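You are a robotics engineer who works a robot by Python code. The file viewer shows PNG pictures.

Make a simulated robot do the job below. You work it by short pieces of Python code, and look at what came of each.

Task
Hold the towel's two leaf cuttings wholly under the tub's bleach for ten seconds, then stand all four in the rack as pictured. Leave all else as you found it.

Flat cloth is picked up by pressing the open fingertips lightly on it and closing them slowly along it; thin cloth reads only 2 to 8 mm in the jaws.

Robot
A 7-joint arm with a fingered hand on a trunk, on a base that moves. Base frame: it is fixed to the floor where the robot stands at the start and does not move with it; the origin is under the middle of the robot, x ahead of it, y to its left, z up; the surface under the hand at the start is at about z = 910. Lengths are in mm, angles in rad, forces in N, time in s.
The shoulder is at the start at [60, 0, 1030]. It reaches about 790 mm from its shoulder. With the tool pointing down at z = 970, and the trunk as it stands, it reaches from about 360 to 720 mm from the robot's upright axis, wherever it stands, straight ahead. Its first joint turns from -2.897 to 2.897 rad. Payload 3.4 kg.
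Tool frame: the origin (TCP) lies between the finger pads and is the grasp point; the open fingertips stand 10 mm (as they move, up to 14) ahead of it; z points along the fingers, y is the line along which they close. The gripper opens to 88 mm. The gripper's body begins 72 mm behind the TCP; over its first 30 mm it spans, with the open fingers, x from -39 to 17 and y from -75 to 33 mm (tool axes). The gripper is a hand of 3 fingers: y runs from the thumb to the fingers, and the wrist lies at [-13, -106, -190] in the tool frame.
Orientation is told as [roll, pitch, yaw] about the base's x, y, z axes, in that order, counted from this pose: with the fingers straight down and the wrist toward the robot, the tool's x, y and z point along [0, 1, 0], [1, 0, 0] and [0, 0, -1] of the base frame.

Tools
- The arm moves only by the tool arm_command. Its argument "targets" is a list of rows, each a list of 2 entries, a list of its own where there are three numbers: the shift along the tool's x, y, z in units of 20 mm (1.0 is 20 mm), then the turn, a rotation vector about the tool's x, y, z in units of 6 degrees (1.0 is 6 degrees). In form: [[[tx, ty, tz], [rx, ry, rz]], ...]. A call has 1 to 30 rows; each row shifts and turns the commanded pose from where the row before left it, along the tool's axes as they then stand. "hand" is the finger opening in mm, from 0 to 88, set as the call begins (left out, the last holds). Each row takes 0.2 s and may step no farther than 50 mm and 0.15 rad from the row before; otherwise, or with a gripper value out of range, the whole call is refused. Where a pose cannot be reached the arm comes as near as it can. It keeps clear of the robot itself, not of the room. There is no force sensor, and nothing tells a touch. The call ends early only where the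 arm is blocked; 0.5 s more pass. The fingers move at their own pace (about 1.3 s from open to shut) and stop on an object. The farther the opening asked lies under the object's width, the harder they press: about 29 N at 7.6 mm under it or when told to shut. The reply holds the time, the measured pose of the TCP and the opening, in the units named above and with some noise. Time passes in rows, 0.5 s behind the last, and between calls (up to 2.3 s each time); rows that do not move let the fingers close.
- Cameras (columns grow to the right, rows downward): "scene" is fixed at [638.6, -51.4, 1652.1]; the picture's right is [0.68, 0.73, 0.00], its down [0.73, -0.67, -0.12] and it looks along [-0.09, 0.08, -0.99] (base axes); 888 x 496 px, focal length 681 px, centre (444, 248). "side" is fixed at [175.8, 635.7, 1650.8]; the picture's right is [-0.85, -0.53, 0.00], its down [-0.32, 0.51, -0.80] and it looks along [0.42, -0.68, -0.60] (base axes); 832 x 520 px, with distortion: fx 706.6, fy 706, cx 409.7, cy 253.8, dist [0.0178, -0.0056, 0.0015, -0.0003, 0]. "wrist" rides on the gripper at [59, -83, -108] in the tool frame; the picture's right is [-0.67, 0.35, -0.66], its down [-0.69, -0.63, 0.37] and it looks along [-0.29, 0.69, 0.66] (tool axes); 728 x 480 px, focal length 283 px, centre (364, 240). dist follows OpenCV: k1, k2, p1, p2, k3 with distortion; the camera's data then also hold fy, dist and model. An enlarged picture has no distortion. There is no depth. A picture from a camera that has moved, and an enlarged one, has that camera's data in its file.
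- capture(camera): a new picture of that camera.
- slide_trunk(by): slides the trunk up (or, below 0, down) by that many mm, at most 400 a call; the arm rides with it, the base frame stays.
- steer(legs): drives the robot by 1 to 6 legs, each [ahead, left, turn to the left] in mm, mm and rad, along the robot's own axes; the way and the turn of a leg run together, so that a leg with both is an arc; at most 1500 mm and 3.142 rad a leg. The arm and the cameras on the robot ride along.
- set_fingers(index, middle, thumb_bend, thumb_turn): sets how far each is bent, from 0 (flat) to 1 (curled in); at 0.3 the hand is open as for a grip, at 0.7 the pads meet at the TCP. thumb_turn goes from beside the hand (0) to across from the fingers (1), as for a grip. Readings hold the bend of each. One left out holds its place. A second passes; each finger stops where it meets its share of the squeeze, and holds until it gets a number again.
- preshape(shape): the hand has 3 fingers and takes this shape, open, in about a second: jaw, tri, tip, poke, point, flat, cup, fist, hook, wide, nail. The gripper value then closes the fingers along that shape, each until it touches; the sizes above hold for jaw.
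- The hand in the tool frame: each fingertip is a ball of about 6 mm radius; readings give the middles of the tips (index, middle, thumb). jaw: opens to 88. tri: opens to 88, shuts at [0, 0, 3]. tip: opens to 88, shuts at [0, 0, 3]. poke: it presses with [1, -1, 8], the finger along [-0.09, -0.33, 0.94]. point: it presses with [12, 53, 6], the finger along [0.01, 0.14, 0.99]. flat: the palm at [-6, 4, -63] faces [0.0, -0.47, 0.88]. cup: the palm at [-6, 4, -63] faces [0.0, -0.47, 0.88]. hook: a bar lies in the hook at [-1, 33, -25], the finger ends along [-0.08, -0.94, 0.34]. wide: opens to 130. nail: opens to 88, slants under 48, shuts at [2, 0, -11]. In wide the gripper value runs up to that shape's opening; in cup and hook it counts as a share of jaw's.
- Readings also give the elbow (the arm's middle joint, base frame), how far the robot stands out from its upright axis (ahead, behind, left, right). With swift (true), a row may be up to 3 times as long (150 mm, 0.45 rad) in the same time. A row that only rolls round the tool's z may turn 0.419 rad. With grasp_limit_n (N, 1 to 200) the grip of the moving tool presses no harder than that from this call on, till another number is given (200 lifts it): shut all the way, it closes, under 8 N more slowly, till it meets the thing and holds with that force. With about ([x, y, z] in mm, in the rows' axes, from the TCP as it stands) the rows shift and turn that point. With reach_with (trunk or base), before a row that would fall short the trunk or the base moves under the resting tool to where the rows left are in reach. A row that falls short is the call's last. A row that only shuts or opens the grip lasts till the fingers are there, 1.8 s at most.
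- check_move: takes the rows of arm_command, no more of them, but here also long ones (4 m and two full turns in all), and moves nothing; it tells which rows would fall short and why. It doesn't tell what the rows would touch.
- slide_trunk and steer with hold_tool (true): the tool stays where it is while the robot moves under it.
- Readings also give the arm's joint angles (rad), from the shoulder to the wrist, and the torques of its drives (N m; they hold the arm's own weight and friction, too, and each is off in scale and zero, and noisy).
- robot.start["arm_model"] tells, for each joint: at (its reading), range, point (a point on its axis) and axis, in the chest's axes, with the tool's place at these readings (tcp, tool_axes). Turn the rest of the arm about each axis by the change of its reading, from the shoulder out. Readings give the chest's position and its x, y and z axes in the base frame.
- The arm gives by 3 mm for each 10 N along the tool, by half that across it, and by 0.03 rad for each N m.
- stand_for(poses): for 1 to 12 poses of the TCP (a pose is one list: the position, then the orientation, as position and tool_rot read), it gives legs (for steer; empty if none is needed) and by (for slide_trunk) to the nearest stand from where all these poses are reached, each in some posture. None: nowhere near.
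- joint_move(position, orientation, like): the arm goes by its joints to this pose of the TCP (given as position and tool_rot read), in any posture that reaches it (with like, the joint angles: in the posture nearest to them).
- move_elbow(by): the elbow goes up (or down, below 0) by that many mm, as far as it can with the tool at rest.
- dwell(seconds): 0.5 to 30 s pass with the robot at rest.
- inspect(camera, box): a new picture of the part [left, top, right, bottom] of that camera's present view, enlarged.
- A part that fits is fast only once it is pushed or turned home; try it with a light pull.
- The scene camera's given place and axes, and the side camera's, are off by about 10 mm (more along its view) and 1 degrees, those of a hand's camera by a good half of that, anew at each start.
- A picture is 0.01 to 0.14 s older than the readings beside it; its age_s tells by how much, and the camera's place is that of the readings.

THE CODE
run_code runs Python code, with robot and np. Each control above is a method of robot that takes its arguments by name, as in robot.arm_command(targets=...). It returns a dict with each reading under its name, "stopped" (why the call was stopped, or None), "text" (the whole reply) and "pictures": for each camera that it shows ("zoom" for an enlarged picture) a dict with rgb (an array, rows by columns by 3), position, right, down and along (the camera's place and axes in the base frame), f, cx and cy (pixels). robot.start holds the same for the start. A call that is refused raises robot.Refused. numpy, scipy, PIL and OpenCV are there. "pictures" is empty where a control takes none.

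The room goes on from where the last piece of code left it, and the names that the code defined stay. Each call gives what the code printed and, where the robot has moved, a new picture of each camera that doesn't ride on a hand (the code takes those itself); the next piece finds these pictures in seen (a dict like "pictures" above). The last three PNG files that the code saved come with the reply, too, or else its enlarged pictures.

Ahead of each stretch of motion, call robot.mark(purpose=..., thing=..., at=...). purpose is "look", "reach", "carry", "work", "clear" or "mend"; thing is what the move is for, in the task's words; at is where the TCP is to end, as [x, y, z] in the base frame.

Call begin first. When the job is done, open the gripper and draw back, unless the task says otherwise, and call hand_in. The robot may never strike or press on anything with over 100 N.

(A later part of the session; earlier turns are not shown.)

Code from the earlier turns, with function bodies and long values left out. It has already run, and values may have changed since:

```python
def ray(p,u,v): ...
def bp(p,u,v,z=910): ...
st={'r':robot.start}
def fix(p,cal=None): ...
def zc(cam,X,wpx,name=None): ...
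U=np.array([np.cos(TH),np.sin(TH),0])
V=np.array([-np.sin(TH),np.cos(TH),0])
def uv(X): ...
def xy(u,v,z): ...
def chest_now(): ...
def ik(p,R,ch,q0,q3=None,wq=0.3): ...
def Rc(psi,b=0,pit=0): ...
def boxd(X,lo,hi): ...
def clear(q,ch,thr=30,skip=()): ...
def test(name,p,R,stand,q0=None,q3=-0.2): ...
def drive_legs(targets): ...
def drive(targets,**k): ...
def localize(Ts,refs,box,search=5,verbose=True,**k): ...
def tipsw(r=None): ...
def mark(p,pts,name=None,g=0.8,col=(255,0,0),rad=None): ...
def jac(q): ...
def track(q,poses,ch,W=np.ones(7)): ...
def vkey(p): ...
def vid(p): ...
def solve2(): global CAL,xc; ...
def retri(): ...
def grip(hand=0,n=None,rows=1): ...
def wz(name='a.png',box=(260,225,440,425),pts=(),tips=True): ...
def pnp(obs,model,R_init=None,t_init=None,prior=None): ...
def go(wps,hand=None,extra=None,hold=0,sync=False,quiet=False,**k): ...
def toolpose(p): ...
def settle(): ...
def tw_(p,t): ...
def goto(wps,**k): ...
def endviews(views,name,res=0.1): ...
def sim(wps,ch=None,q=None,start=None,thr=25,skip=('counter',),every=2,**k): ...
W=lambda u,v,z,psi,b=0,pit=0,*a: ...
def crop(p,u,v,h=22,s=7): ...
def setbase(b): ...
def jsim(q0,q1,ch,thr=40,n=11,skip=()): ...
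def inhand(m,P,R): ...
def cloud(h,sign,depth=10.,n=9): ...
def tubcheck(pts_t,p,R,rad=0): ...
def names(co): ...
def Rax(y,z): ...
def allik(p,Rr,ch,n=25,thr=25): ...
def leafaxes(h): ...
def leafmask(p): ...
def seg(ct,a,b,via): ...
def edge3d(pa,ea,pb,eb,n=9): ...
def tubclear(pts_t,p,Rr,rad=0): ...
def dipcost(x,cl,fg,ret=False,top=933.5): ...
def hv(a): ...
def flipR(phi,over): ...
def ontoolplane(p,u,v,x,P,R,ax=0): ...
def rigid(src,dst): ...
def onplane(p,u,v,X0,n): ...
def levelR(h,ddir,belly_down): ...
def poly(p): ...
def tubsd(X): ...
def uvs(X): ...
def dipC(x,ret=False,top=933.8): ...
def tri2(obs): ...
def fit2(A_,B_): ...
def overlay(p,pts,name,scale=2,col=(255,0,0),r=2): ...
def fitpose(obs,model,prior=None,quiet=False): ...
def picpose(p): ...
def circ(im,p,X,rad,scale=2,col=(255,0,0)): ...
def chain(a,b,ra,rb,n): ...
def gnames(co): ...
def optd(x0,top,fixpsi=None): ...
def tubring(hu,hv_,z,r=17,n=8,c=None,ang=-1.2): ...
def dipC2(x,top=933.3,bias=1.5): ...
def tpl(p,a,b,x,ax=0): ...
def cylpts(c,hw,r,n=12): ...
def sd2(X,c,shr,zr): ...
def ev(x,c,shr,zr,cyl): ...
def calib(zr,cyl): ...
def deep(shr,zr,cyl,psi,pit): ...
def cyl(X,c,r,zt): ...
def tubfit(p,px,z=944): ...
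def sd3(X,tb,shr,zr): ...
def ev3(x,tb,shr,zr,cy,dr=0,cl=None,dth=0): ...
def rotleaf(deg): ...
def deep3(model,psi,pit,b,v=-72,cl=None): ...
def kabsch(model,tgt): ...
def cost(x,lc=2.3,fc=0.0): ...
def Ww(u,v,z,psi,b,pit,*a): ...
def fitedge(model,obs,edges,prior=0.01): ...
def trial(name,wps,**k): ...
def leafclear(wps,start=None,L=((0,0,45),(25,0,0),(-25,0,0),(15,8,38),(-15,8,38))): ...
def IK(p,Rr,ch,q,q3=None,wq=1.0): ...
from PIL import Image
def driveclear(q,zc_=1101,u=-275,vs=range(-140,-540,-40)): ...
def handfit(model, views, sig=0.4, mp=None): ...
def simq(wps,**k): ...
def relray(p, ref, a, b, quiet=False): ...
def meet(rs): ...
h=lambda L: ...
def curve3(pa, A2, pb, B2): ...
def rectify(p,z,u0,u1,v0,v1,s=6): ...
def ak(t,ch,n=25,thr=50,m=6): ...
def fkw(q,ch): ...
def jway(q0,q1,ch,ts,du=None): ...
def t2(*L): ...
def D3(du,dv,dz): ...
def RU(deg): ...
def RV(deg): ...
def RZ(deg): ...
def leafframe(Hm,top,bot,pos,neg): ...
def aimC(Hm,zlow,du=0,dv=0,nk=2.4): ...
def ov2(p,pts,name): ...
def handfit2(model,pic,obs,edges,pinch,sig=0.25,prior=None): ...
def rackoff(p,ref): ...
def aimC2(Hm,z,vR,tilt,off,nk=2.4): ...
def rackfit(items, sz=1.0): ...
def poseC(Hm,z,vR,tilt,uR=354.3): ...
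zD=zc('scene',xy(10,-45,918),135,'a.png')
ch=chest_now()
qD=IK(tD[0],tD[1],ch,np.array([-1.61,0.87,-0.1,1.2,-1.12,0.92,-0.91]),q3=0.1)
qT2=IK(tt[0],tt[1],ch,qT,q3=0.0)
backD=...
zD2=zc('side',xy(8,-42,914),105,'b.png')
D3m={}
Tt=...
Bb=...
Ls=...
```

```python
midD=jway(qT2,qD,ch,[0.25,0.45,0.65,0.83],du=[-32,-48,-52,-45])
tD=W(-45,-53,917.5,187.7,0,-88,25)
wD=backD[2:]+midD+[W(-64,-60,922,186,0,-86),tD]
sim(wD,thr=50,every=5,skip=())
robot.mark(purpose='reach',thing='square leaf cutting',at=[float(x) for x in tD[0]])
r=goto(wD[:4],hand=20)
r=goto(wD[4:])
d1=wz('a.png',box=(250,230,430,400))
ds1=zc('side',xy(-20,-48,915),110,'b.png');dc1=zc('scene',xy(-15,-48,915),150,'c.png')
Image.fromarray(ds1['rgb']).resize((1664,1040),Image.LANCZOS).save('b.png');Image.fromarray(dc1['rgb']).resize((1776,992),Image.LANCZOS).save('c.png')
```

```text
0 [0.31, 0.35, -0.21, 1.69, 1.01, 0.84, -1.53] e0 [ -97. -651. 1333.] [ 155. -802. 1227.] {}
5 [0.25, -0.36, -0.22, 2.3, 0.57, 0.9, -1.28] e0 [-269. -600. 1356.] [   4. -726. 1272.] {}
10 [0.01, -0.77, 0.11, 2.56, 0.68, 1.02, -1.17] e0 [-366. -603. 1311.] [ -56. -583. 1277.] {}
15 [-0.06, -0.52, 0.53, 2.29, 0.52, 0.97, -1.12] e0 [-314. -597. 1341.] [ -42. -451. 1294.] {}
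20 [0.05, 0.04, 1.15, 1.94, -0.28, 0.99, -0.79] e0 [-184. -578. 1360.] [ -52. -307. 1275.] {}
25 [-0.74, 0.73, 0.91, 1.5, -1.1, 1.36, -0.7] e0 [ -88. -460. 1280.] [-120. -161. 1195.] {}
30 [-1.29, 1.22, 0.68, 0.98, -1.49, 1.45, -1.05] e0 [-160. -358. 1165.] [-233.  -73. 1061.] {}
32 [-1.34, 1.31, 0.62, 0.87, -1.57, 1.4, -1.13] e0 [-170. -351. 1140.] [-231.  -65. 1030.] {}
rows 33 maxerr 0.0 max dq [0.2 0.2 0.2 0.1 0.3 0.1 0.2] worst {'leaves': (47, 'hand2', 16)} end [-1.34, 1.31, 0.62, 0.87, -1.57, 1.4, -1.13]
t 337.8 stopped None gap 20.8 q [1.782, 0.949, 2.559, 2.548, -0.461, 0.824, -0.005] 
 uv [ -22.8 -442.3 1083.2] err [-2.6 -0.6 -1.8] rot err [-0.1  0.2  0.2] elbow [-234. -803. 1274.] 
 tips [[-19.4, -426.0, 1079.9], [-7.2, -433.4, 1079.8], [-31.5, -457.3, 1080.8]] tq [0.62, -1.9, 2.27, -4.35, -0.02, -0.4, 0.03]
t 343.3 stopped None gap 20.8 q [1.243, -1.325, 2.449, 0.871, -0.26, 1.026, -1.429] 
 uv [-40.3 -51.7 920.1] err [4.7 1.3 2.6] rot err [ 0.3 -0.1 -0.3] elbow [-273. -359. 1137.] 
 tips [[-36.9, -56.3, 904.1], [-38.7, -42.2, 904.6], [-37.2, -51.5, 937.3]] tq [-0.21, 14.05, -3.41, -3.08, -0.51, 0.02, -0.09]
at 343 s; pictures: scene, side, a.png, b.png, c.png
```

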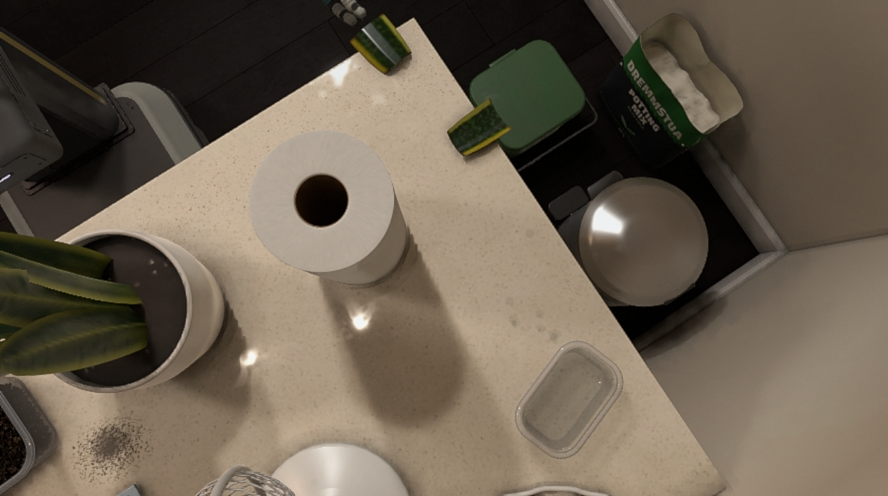

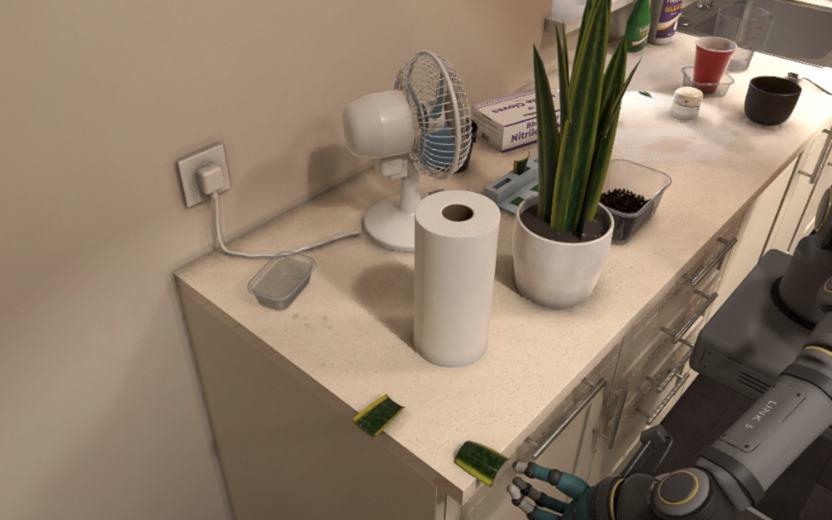

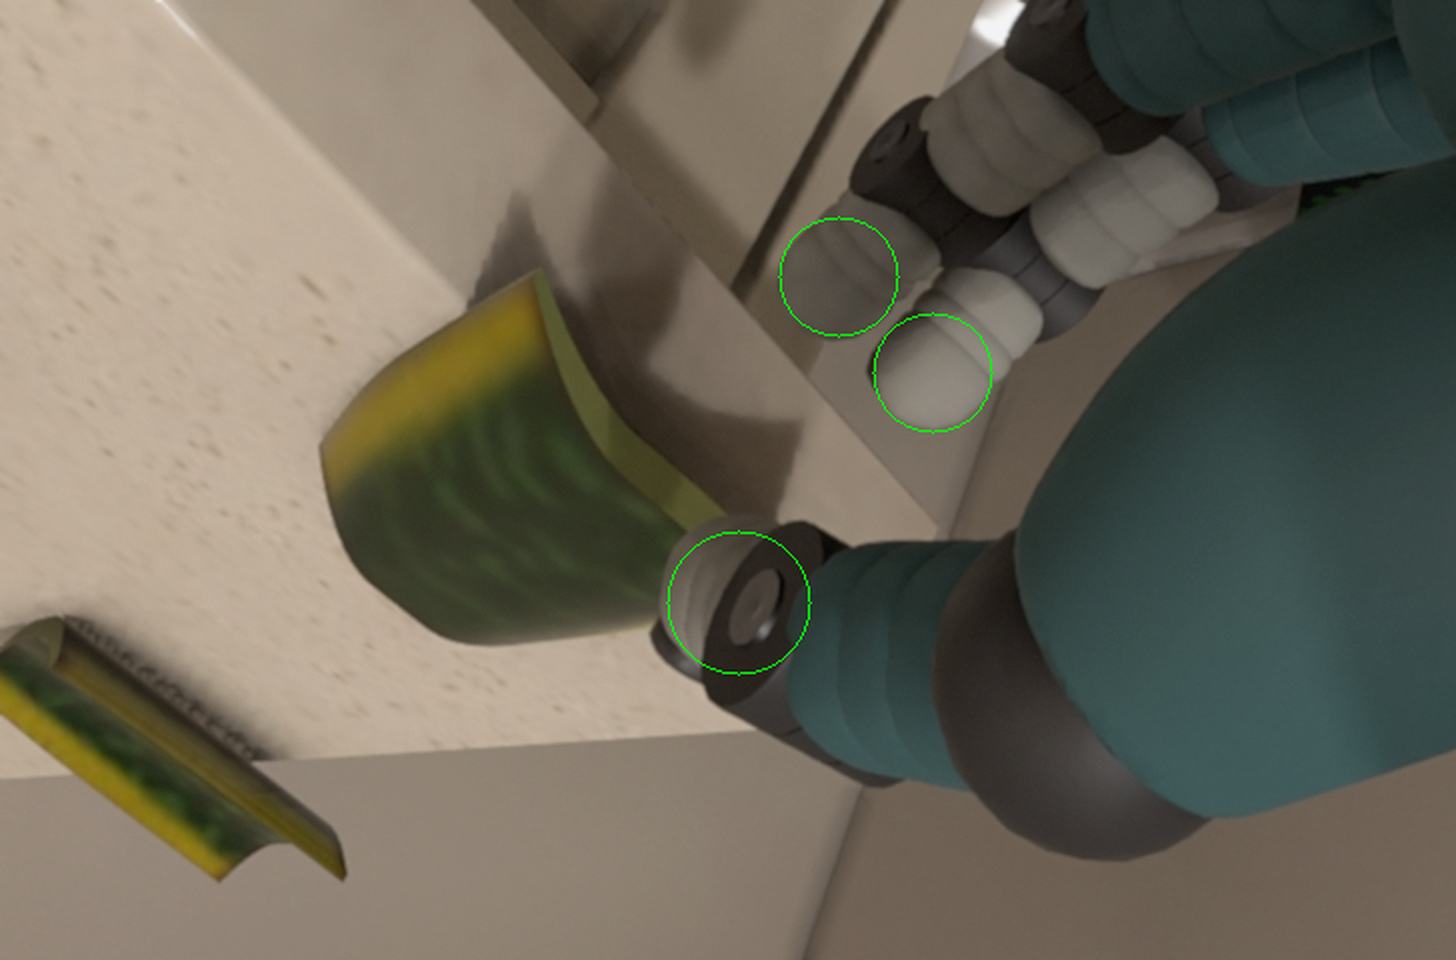

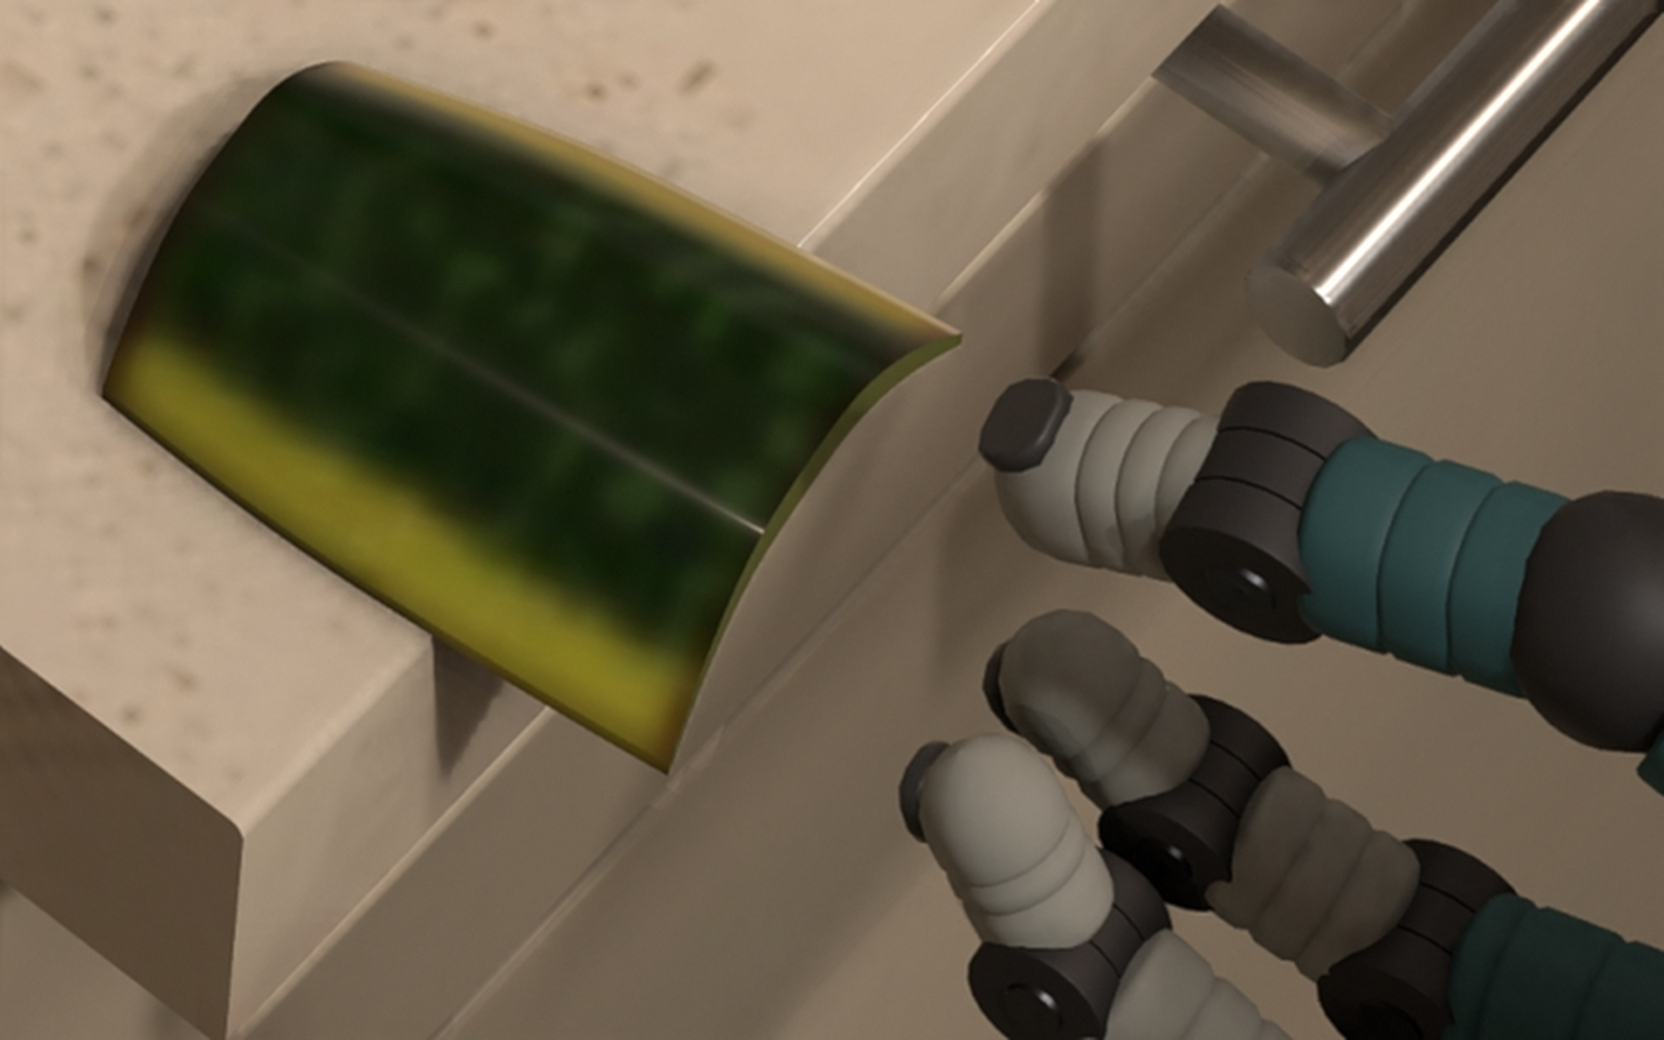

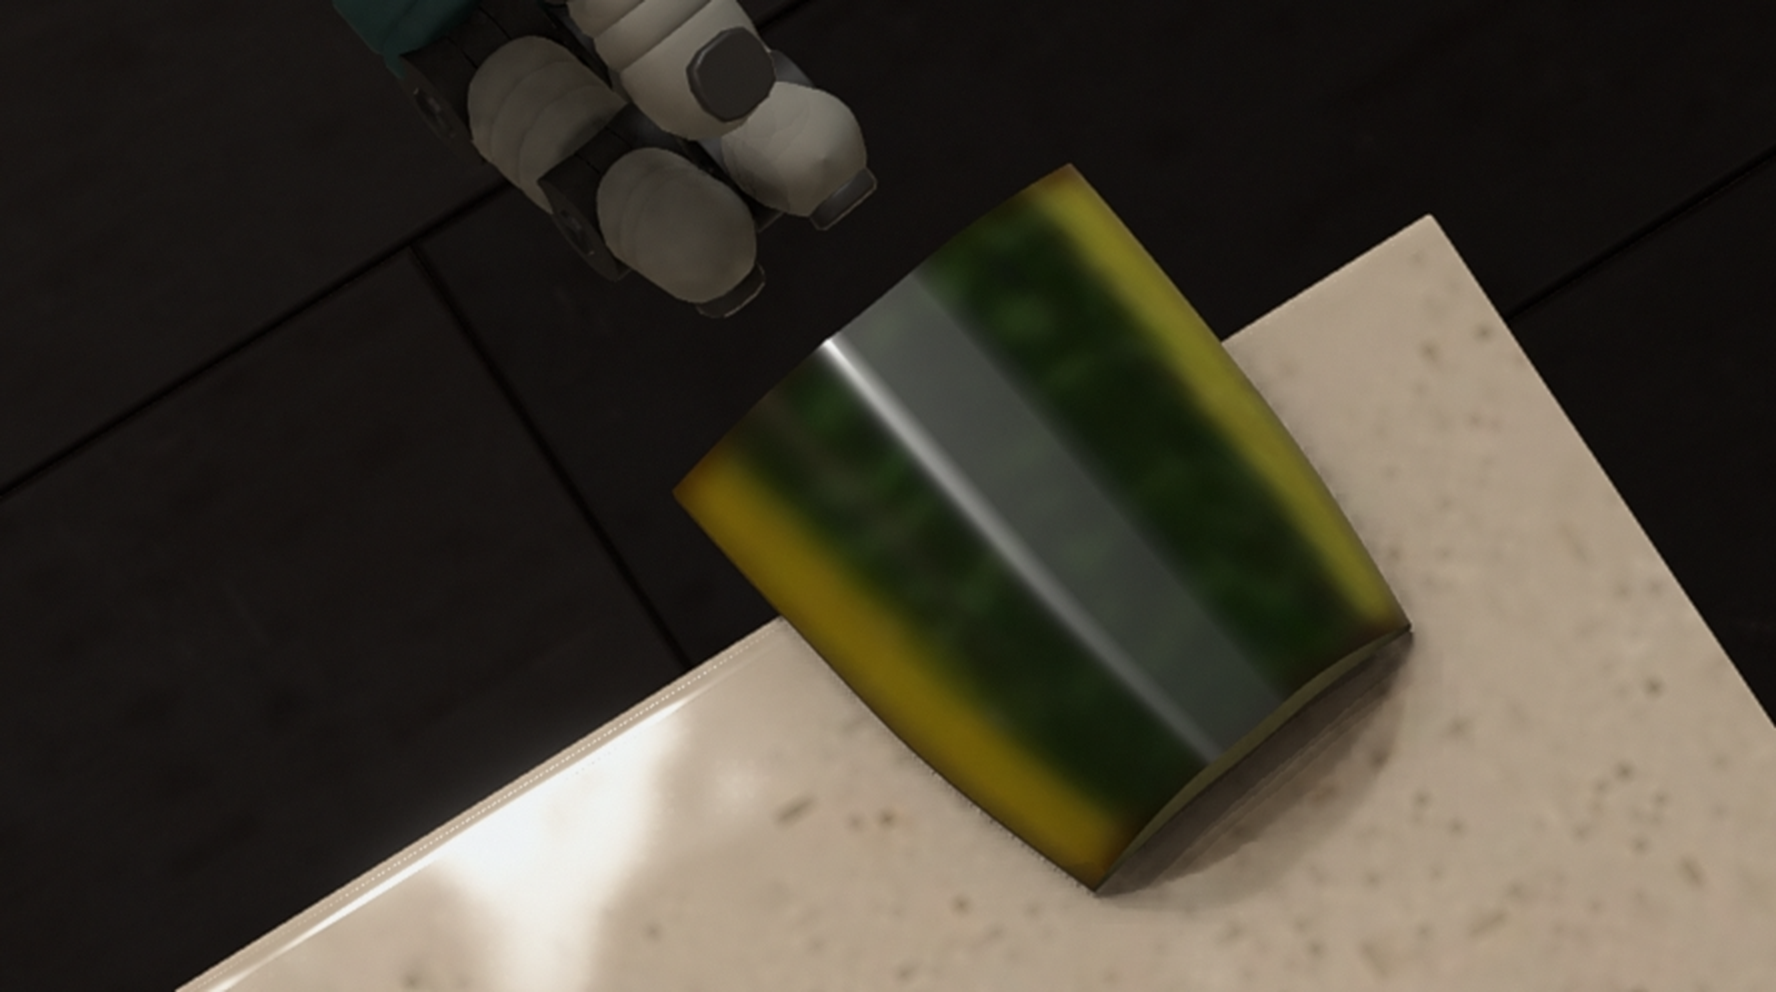

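```python
for k,a,b in [('middle',(803,152),(990,802)),('index',(692,238),(1068,678)),('thumb',(705,72),(1062,490))]:
    X,e=t2((dc1,*a),(ds1,*b));print(k,uv(X),e)
for k,a in [('tR',(540,270)),('bR',(320,447))]:
    o,d=ray(fix(d1),a[0]/2,a[1]/2);d/=np.linalg.norm(d);e=D3m[k]-o;e=e-(e@d)*d
    print(k,'model minus ray (u,v,z)',np.round([e@U,e@V,e[2]],1))
print(st['r']['text'])
```

```text
middle [-40.4 -43.  903.2] [0.09, 0.09]
index [-38.5 -56.6 903.6] [0.26, 0.26]
thumb [-38.1 -51.2 933.7] [0.21, 0.21]
tR model minus ray (u,v,z) [-0.9 -0.1 -1.2]
bR model minus ray (u,v,z) [-0.8 -0.7 -2.2]
t: 343.3
position: [337.8, 119.4, 919.1]
tool_rot: [-0.126, 1.534, 2.963]
finger_gap: 20.8
shape: jaw
bend: [0.61, 0.61, 0.61, 1.0]
fingertips: [[5.1, 15.9, 3.3], [-9.1, 15.5, 3.3], [0.1, -17.3, 2.5]]
joint angles: [1.243, -1.325, 2.449, 0.871, -0.26, 1.026, -1.429]
joint torques: [-0.21, 14.05, -3.41, -3.08, -0.51, 0.02, -0.09]
elbow: [56.1, -140.8, 1137.4]
joints allow a turn about the tool's z of: [0.0, -0.175]
trunk travel left (down, up): [-574.0, 16.0]
robot x, y, heading: [16.4, -388.5, -0.181]
stands out: [275.0, 269.0, 594.0, 273.0]
chest position: [13.6, -384.8, 1100.6]
chest axes: [[0.9841, -0.1777, 0.001], [0.1777, 0.9841, -0.0016], [-0.0007, 0.0018, 1.0]]
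at 343 s; pictures: none, as the robot has not moved
```

```python
Pc,Rcur=settle()
tg=Pc+D3(30.8,3.6,-1.0)
robot.mark(purpose='reach',thing='square leaf cutting',at=[float(x) for x in tg])
r=goto([(tg,Rcur,9)])
d2=wz('a.png',box=(250,230,430,400))
ds2=zc('side',xy(-5,-48,915),110,'b.png');dc2=zc('scene',xy(0,-48,915),150,'c.png')
Image.fromarray(ds2['rgb']).resize((1664,1040),Image.LANCZOS).save('b.png');Image.fromarray(dc2['rgb']).resize((1776,992),Image.LANCZOS).save('c.png')
```

```text
t 344.9 stopped None gap 20.8 q [1.302, -1.363, 2.396, 0.813, -0.194, 1.005, -1.497] 
 uv [-11.5 -47.5 918.9] err [-2.   0.6 -0.2] rot err [-0.1  0.  -0. ] elbow [-255. -353. 1125.] 
 tips [[-8.1, -52.2, 902.9], [-9.9, -38.1, 903.3], [-8.4, -47.3, 936.1]] tq [0.68, 13.45, -3.3, -3.43, -0.53, 0.11, -0.11]
at 345 s; pictures: scene, side, a.png, b.png, c.png
```

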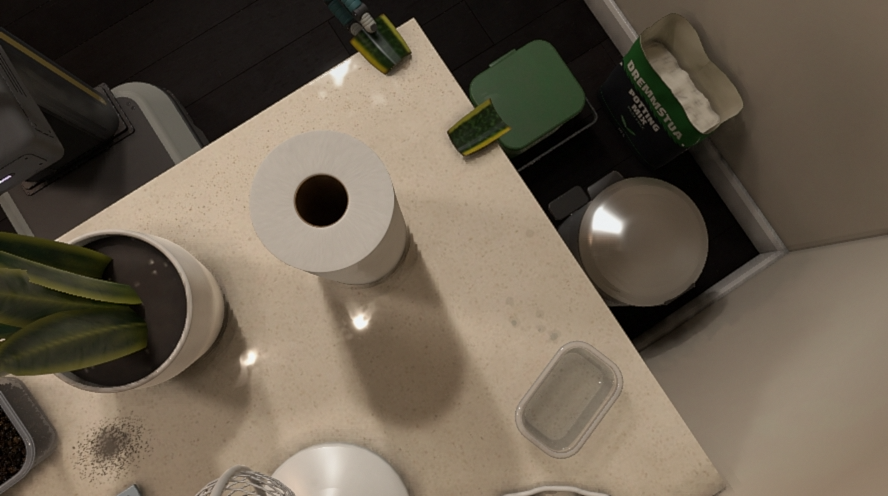

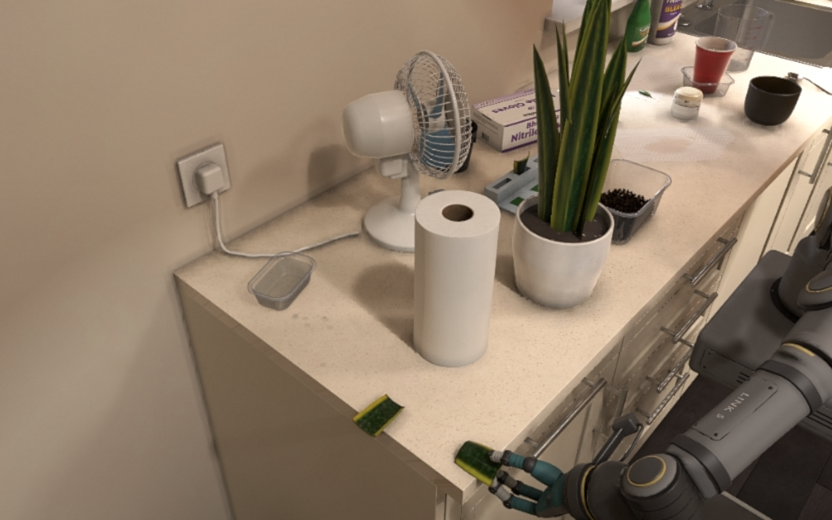

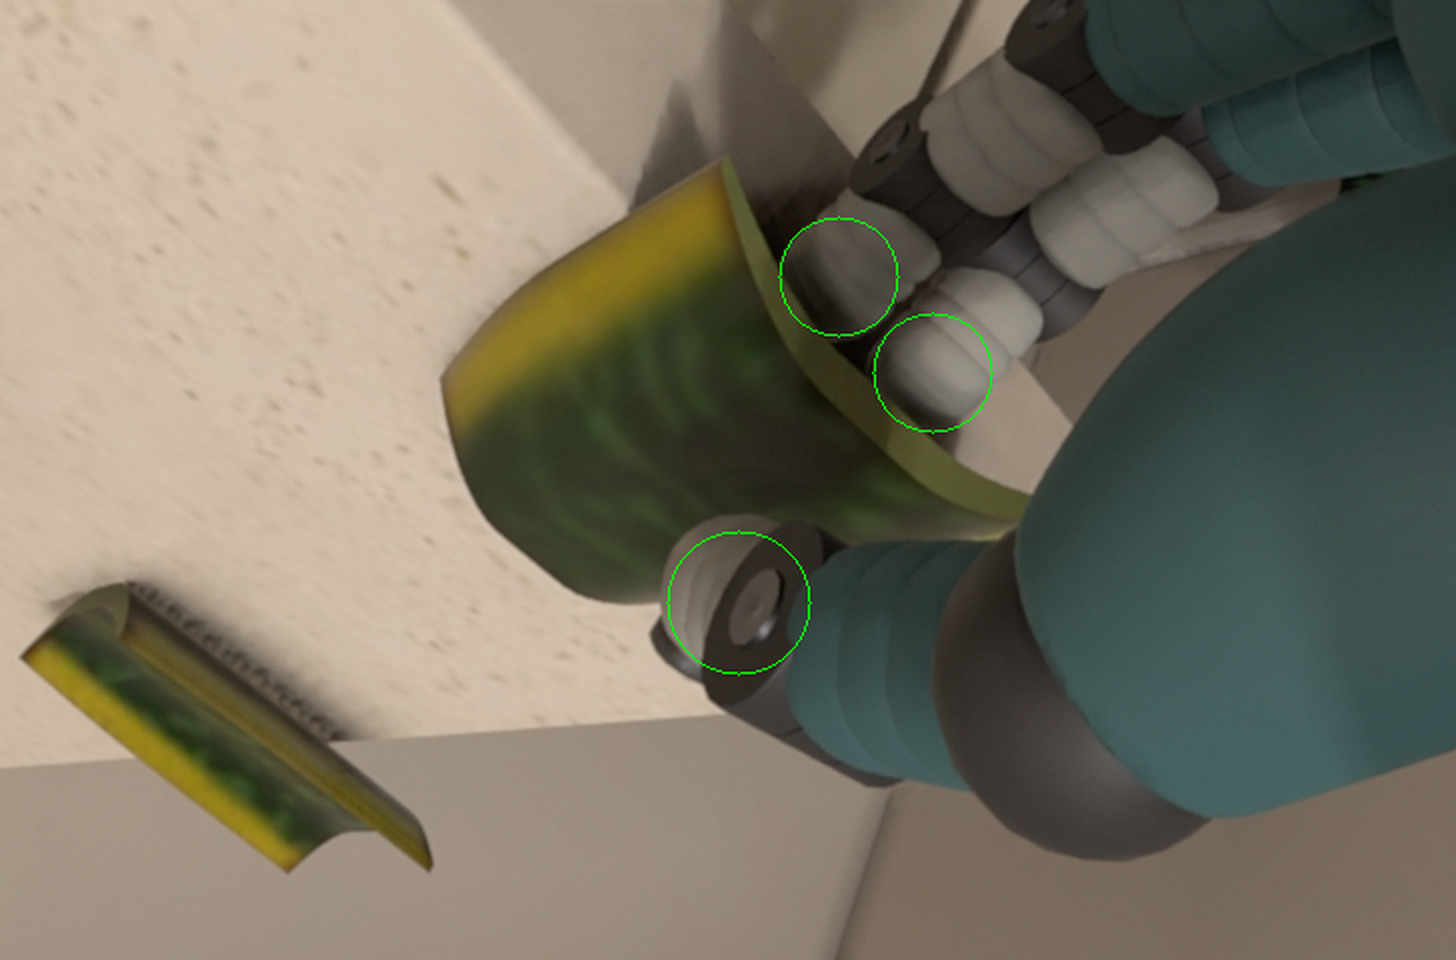

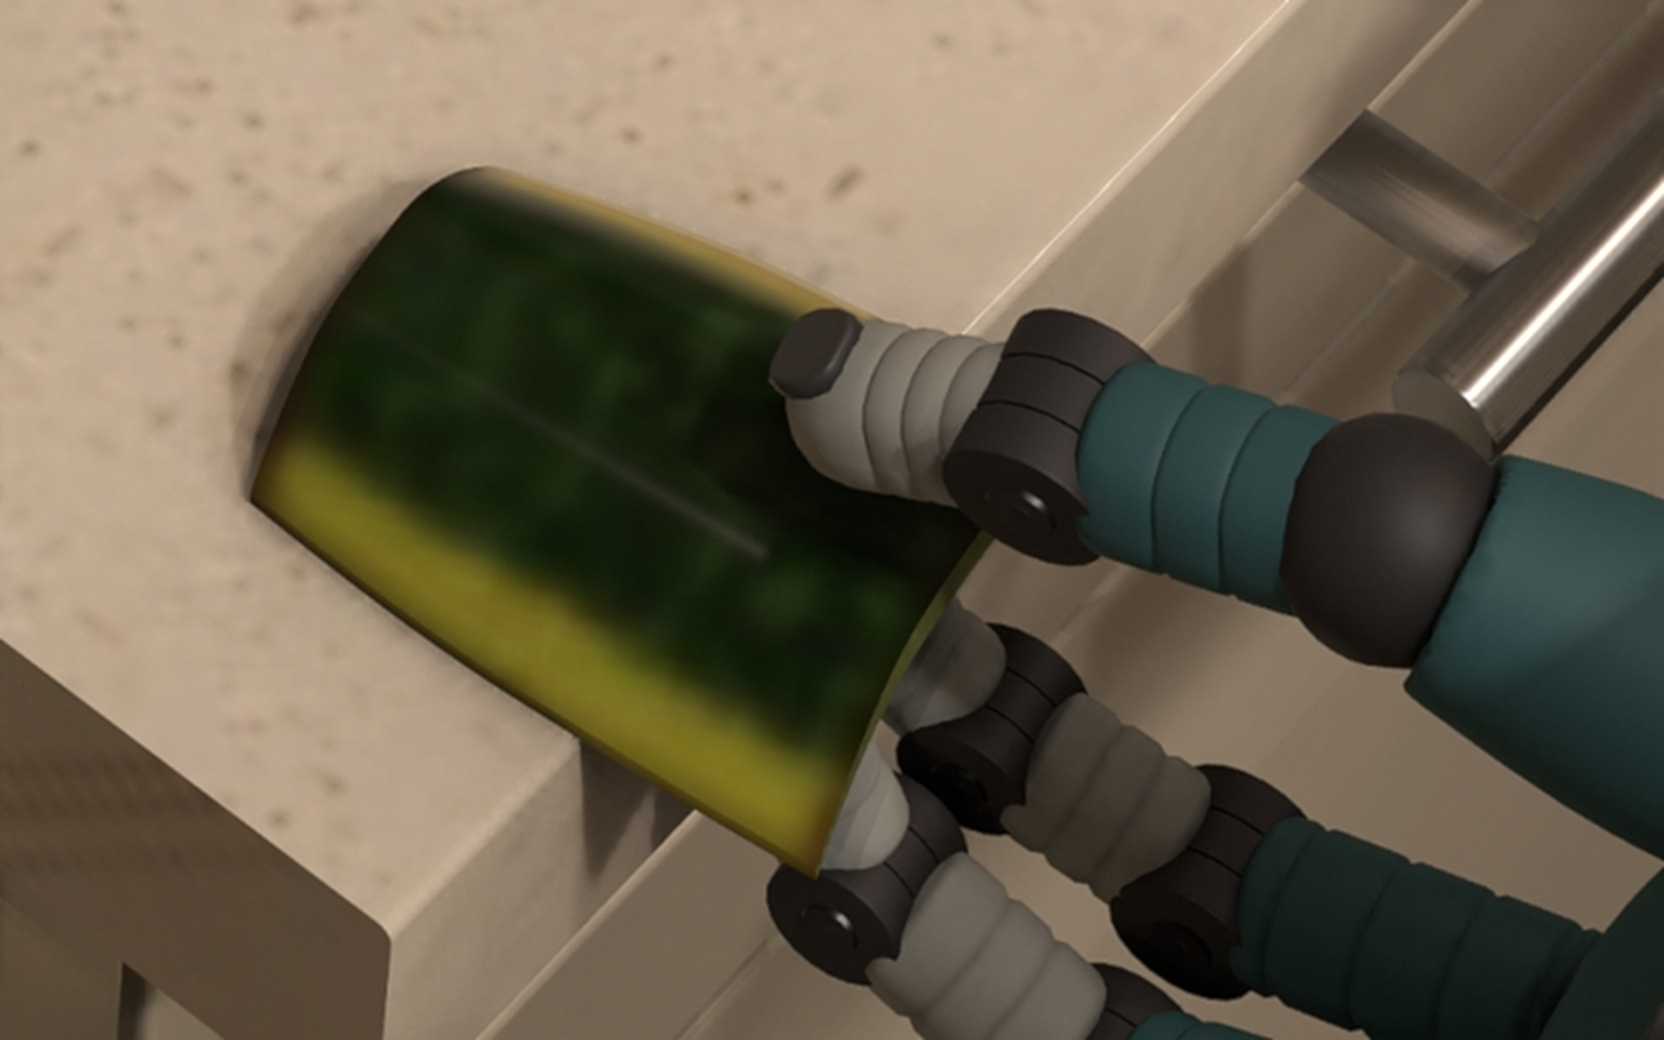

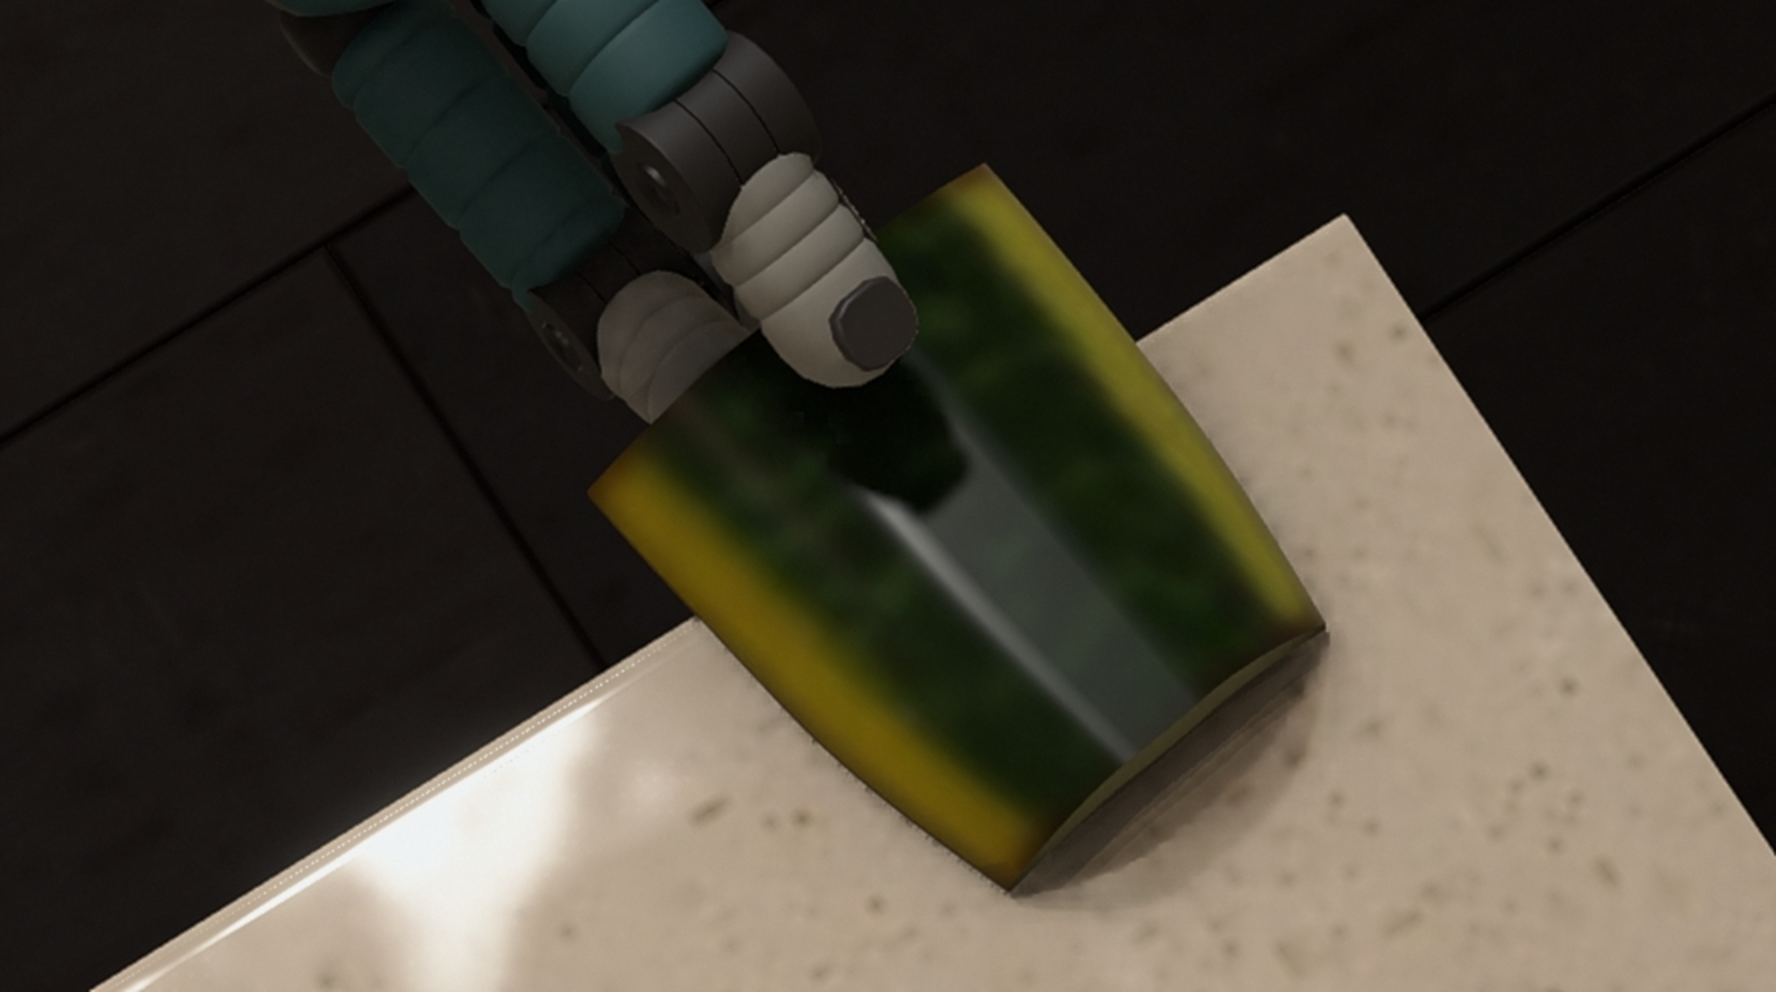

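```python
X,e=t2((dc2,848,320),(ds2,852,420));print('thumb',uv(X),e)
r=grip(0,8,2)
d3=wz('a.png',box=(280,230,420,370),tips=False)
print(st['r']['finger_gap'])
Pc,Rcur=settle()
tg=Pc+D3(0,-12,40)
robot.mark(purpose='carry',thing='square leaf cutting',at=[float(x) for x in tg])
r=goto([(Pc+D3(-1,0,12),Rcur,8),(tg,Rcur,14)])
d4=wz('a.png',box=(280,230,420,370),tips=False)
Pd4,Rd4=toolpose(d4)
ds4=zc('side',Pd4+D3(15,3,-3),115,'b.png');dc4=zc('scene',Pd4+D3(20,3,0),150,'c.png')
Image.fromarray(ds4['rgb']).resize((1664,1040),Image.LANCZOS).save('b.png');Image.fromarray(dc4['rgb']).resize((1776,992),Image.LANCZOS).save('c.png')
print(st['r']['fingertips'])
```

```text
thumb [ -6.8 -46.  932.6] [0.17, 0.17]
t 346.7 pos [369.3, 118.3, 919.1] rot [-0.117, 1.538, 2.97] gap 0.0 stopped None 
 q [1.302, -1.363, 2.396, 0.812, -0.194, 1.005, -1.497] elbow [74.9, -138.4, 1124.9] base [16.5, -388.5, -0.181] trunk [-574.0, 16.0]
[[5.1, 5.4, 4.1], [-9.0, 5.6, 3.0], [0.3, -6.4, 3.9]] [0.7, 0.69, 0.7, 1.0] [array([ -7.1, -52.3, 913.5]), array([-10. , -38.5, 913.4]), array([ -7.5, -47.6, 925.4])]
0.0
t 348.2 stopped None gap 0.0 q [1.23, -1.222, 2.365, 0.99, -0.202, 0.969, -1.538] 
 uv [ -9.1 -58.4 959.5] err [2.1 1.1 0.5] rot err [ 0.1 -0.1  0. ] elbow [-275. -360. 1170.] 
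 tips [[-4.6, -62.9, 954.0], [-7.5, -49.1, 953.9], [-5.0, -58.2, 965.8]] tq [0.04, 13.56, -3.88, -3.54, -0.51, 0.11, -0.1]
[[5.1, 5.4, 4.1], [-9.0, 5.6, 3.0], [0.3, -6.4, 3.9]]
at 348 s; pictures: scene, side, a.png, b.png, c.png
```

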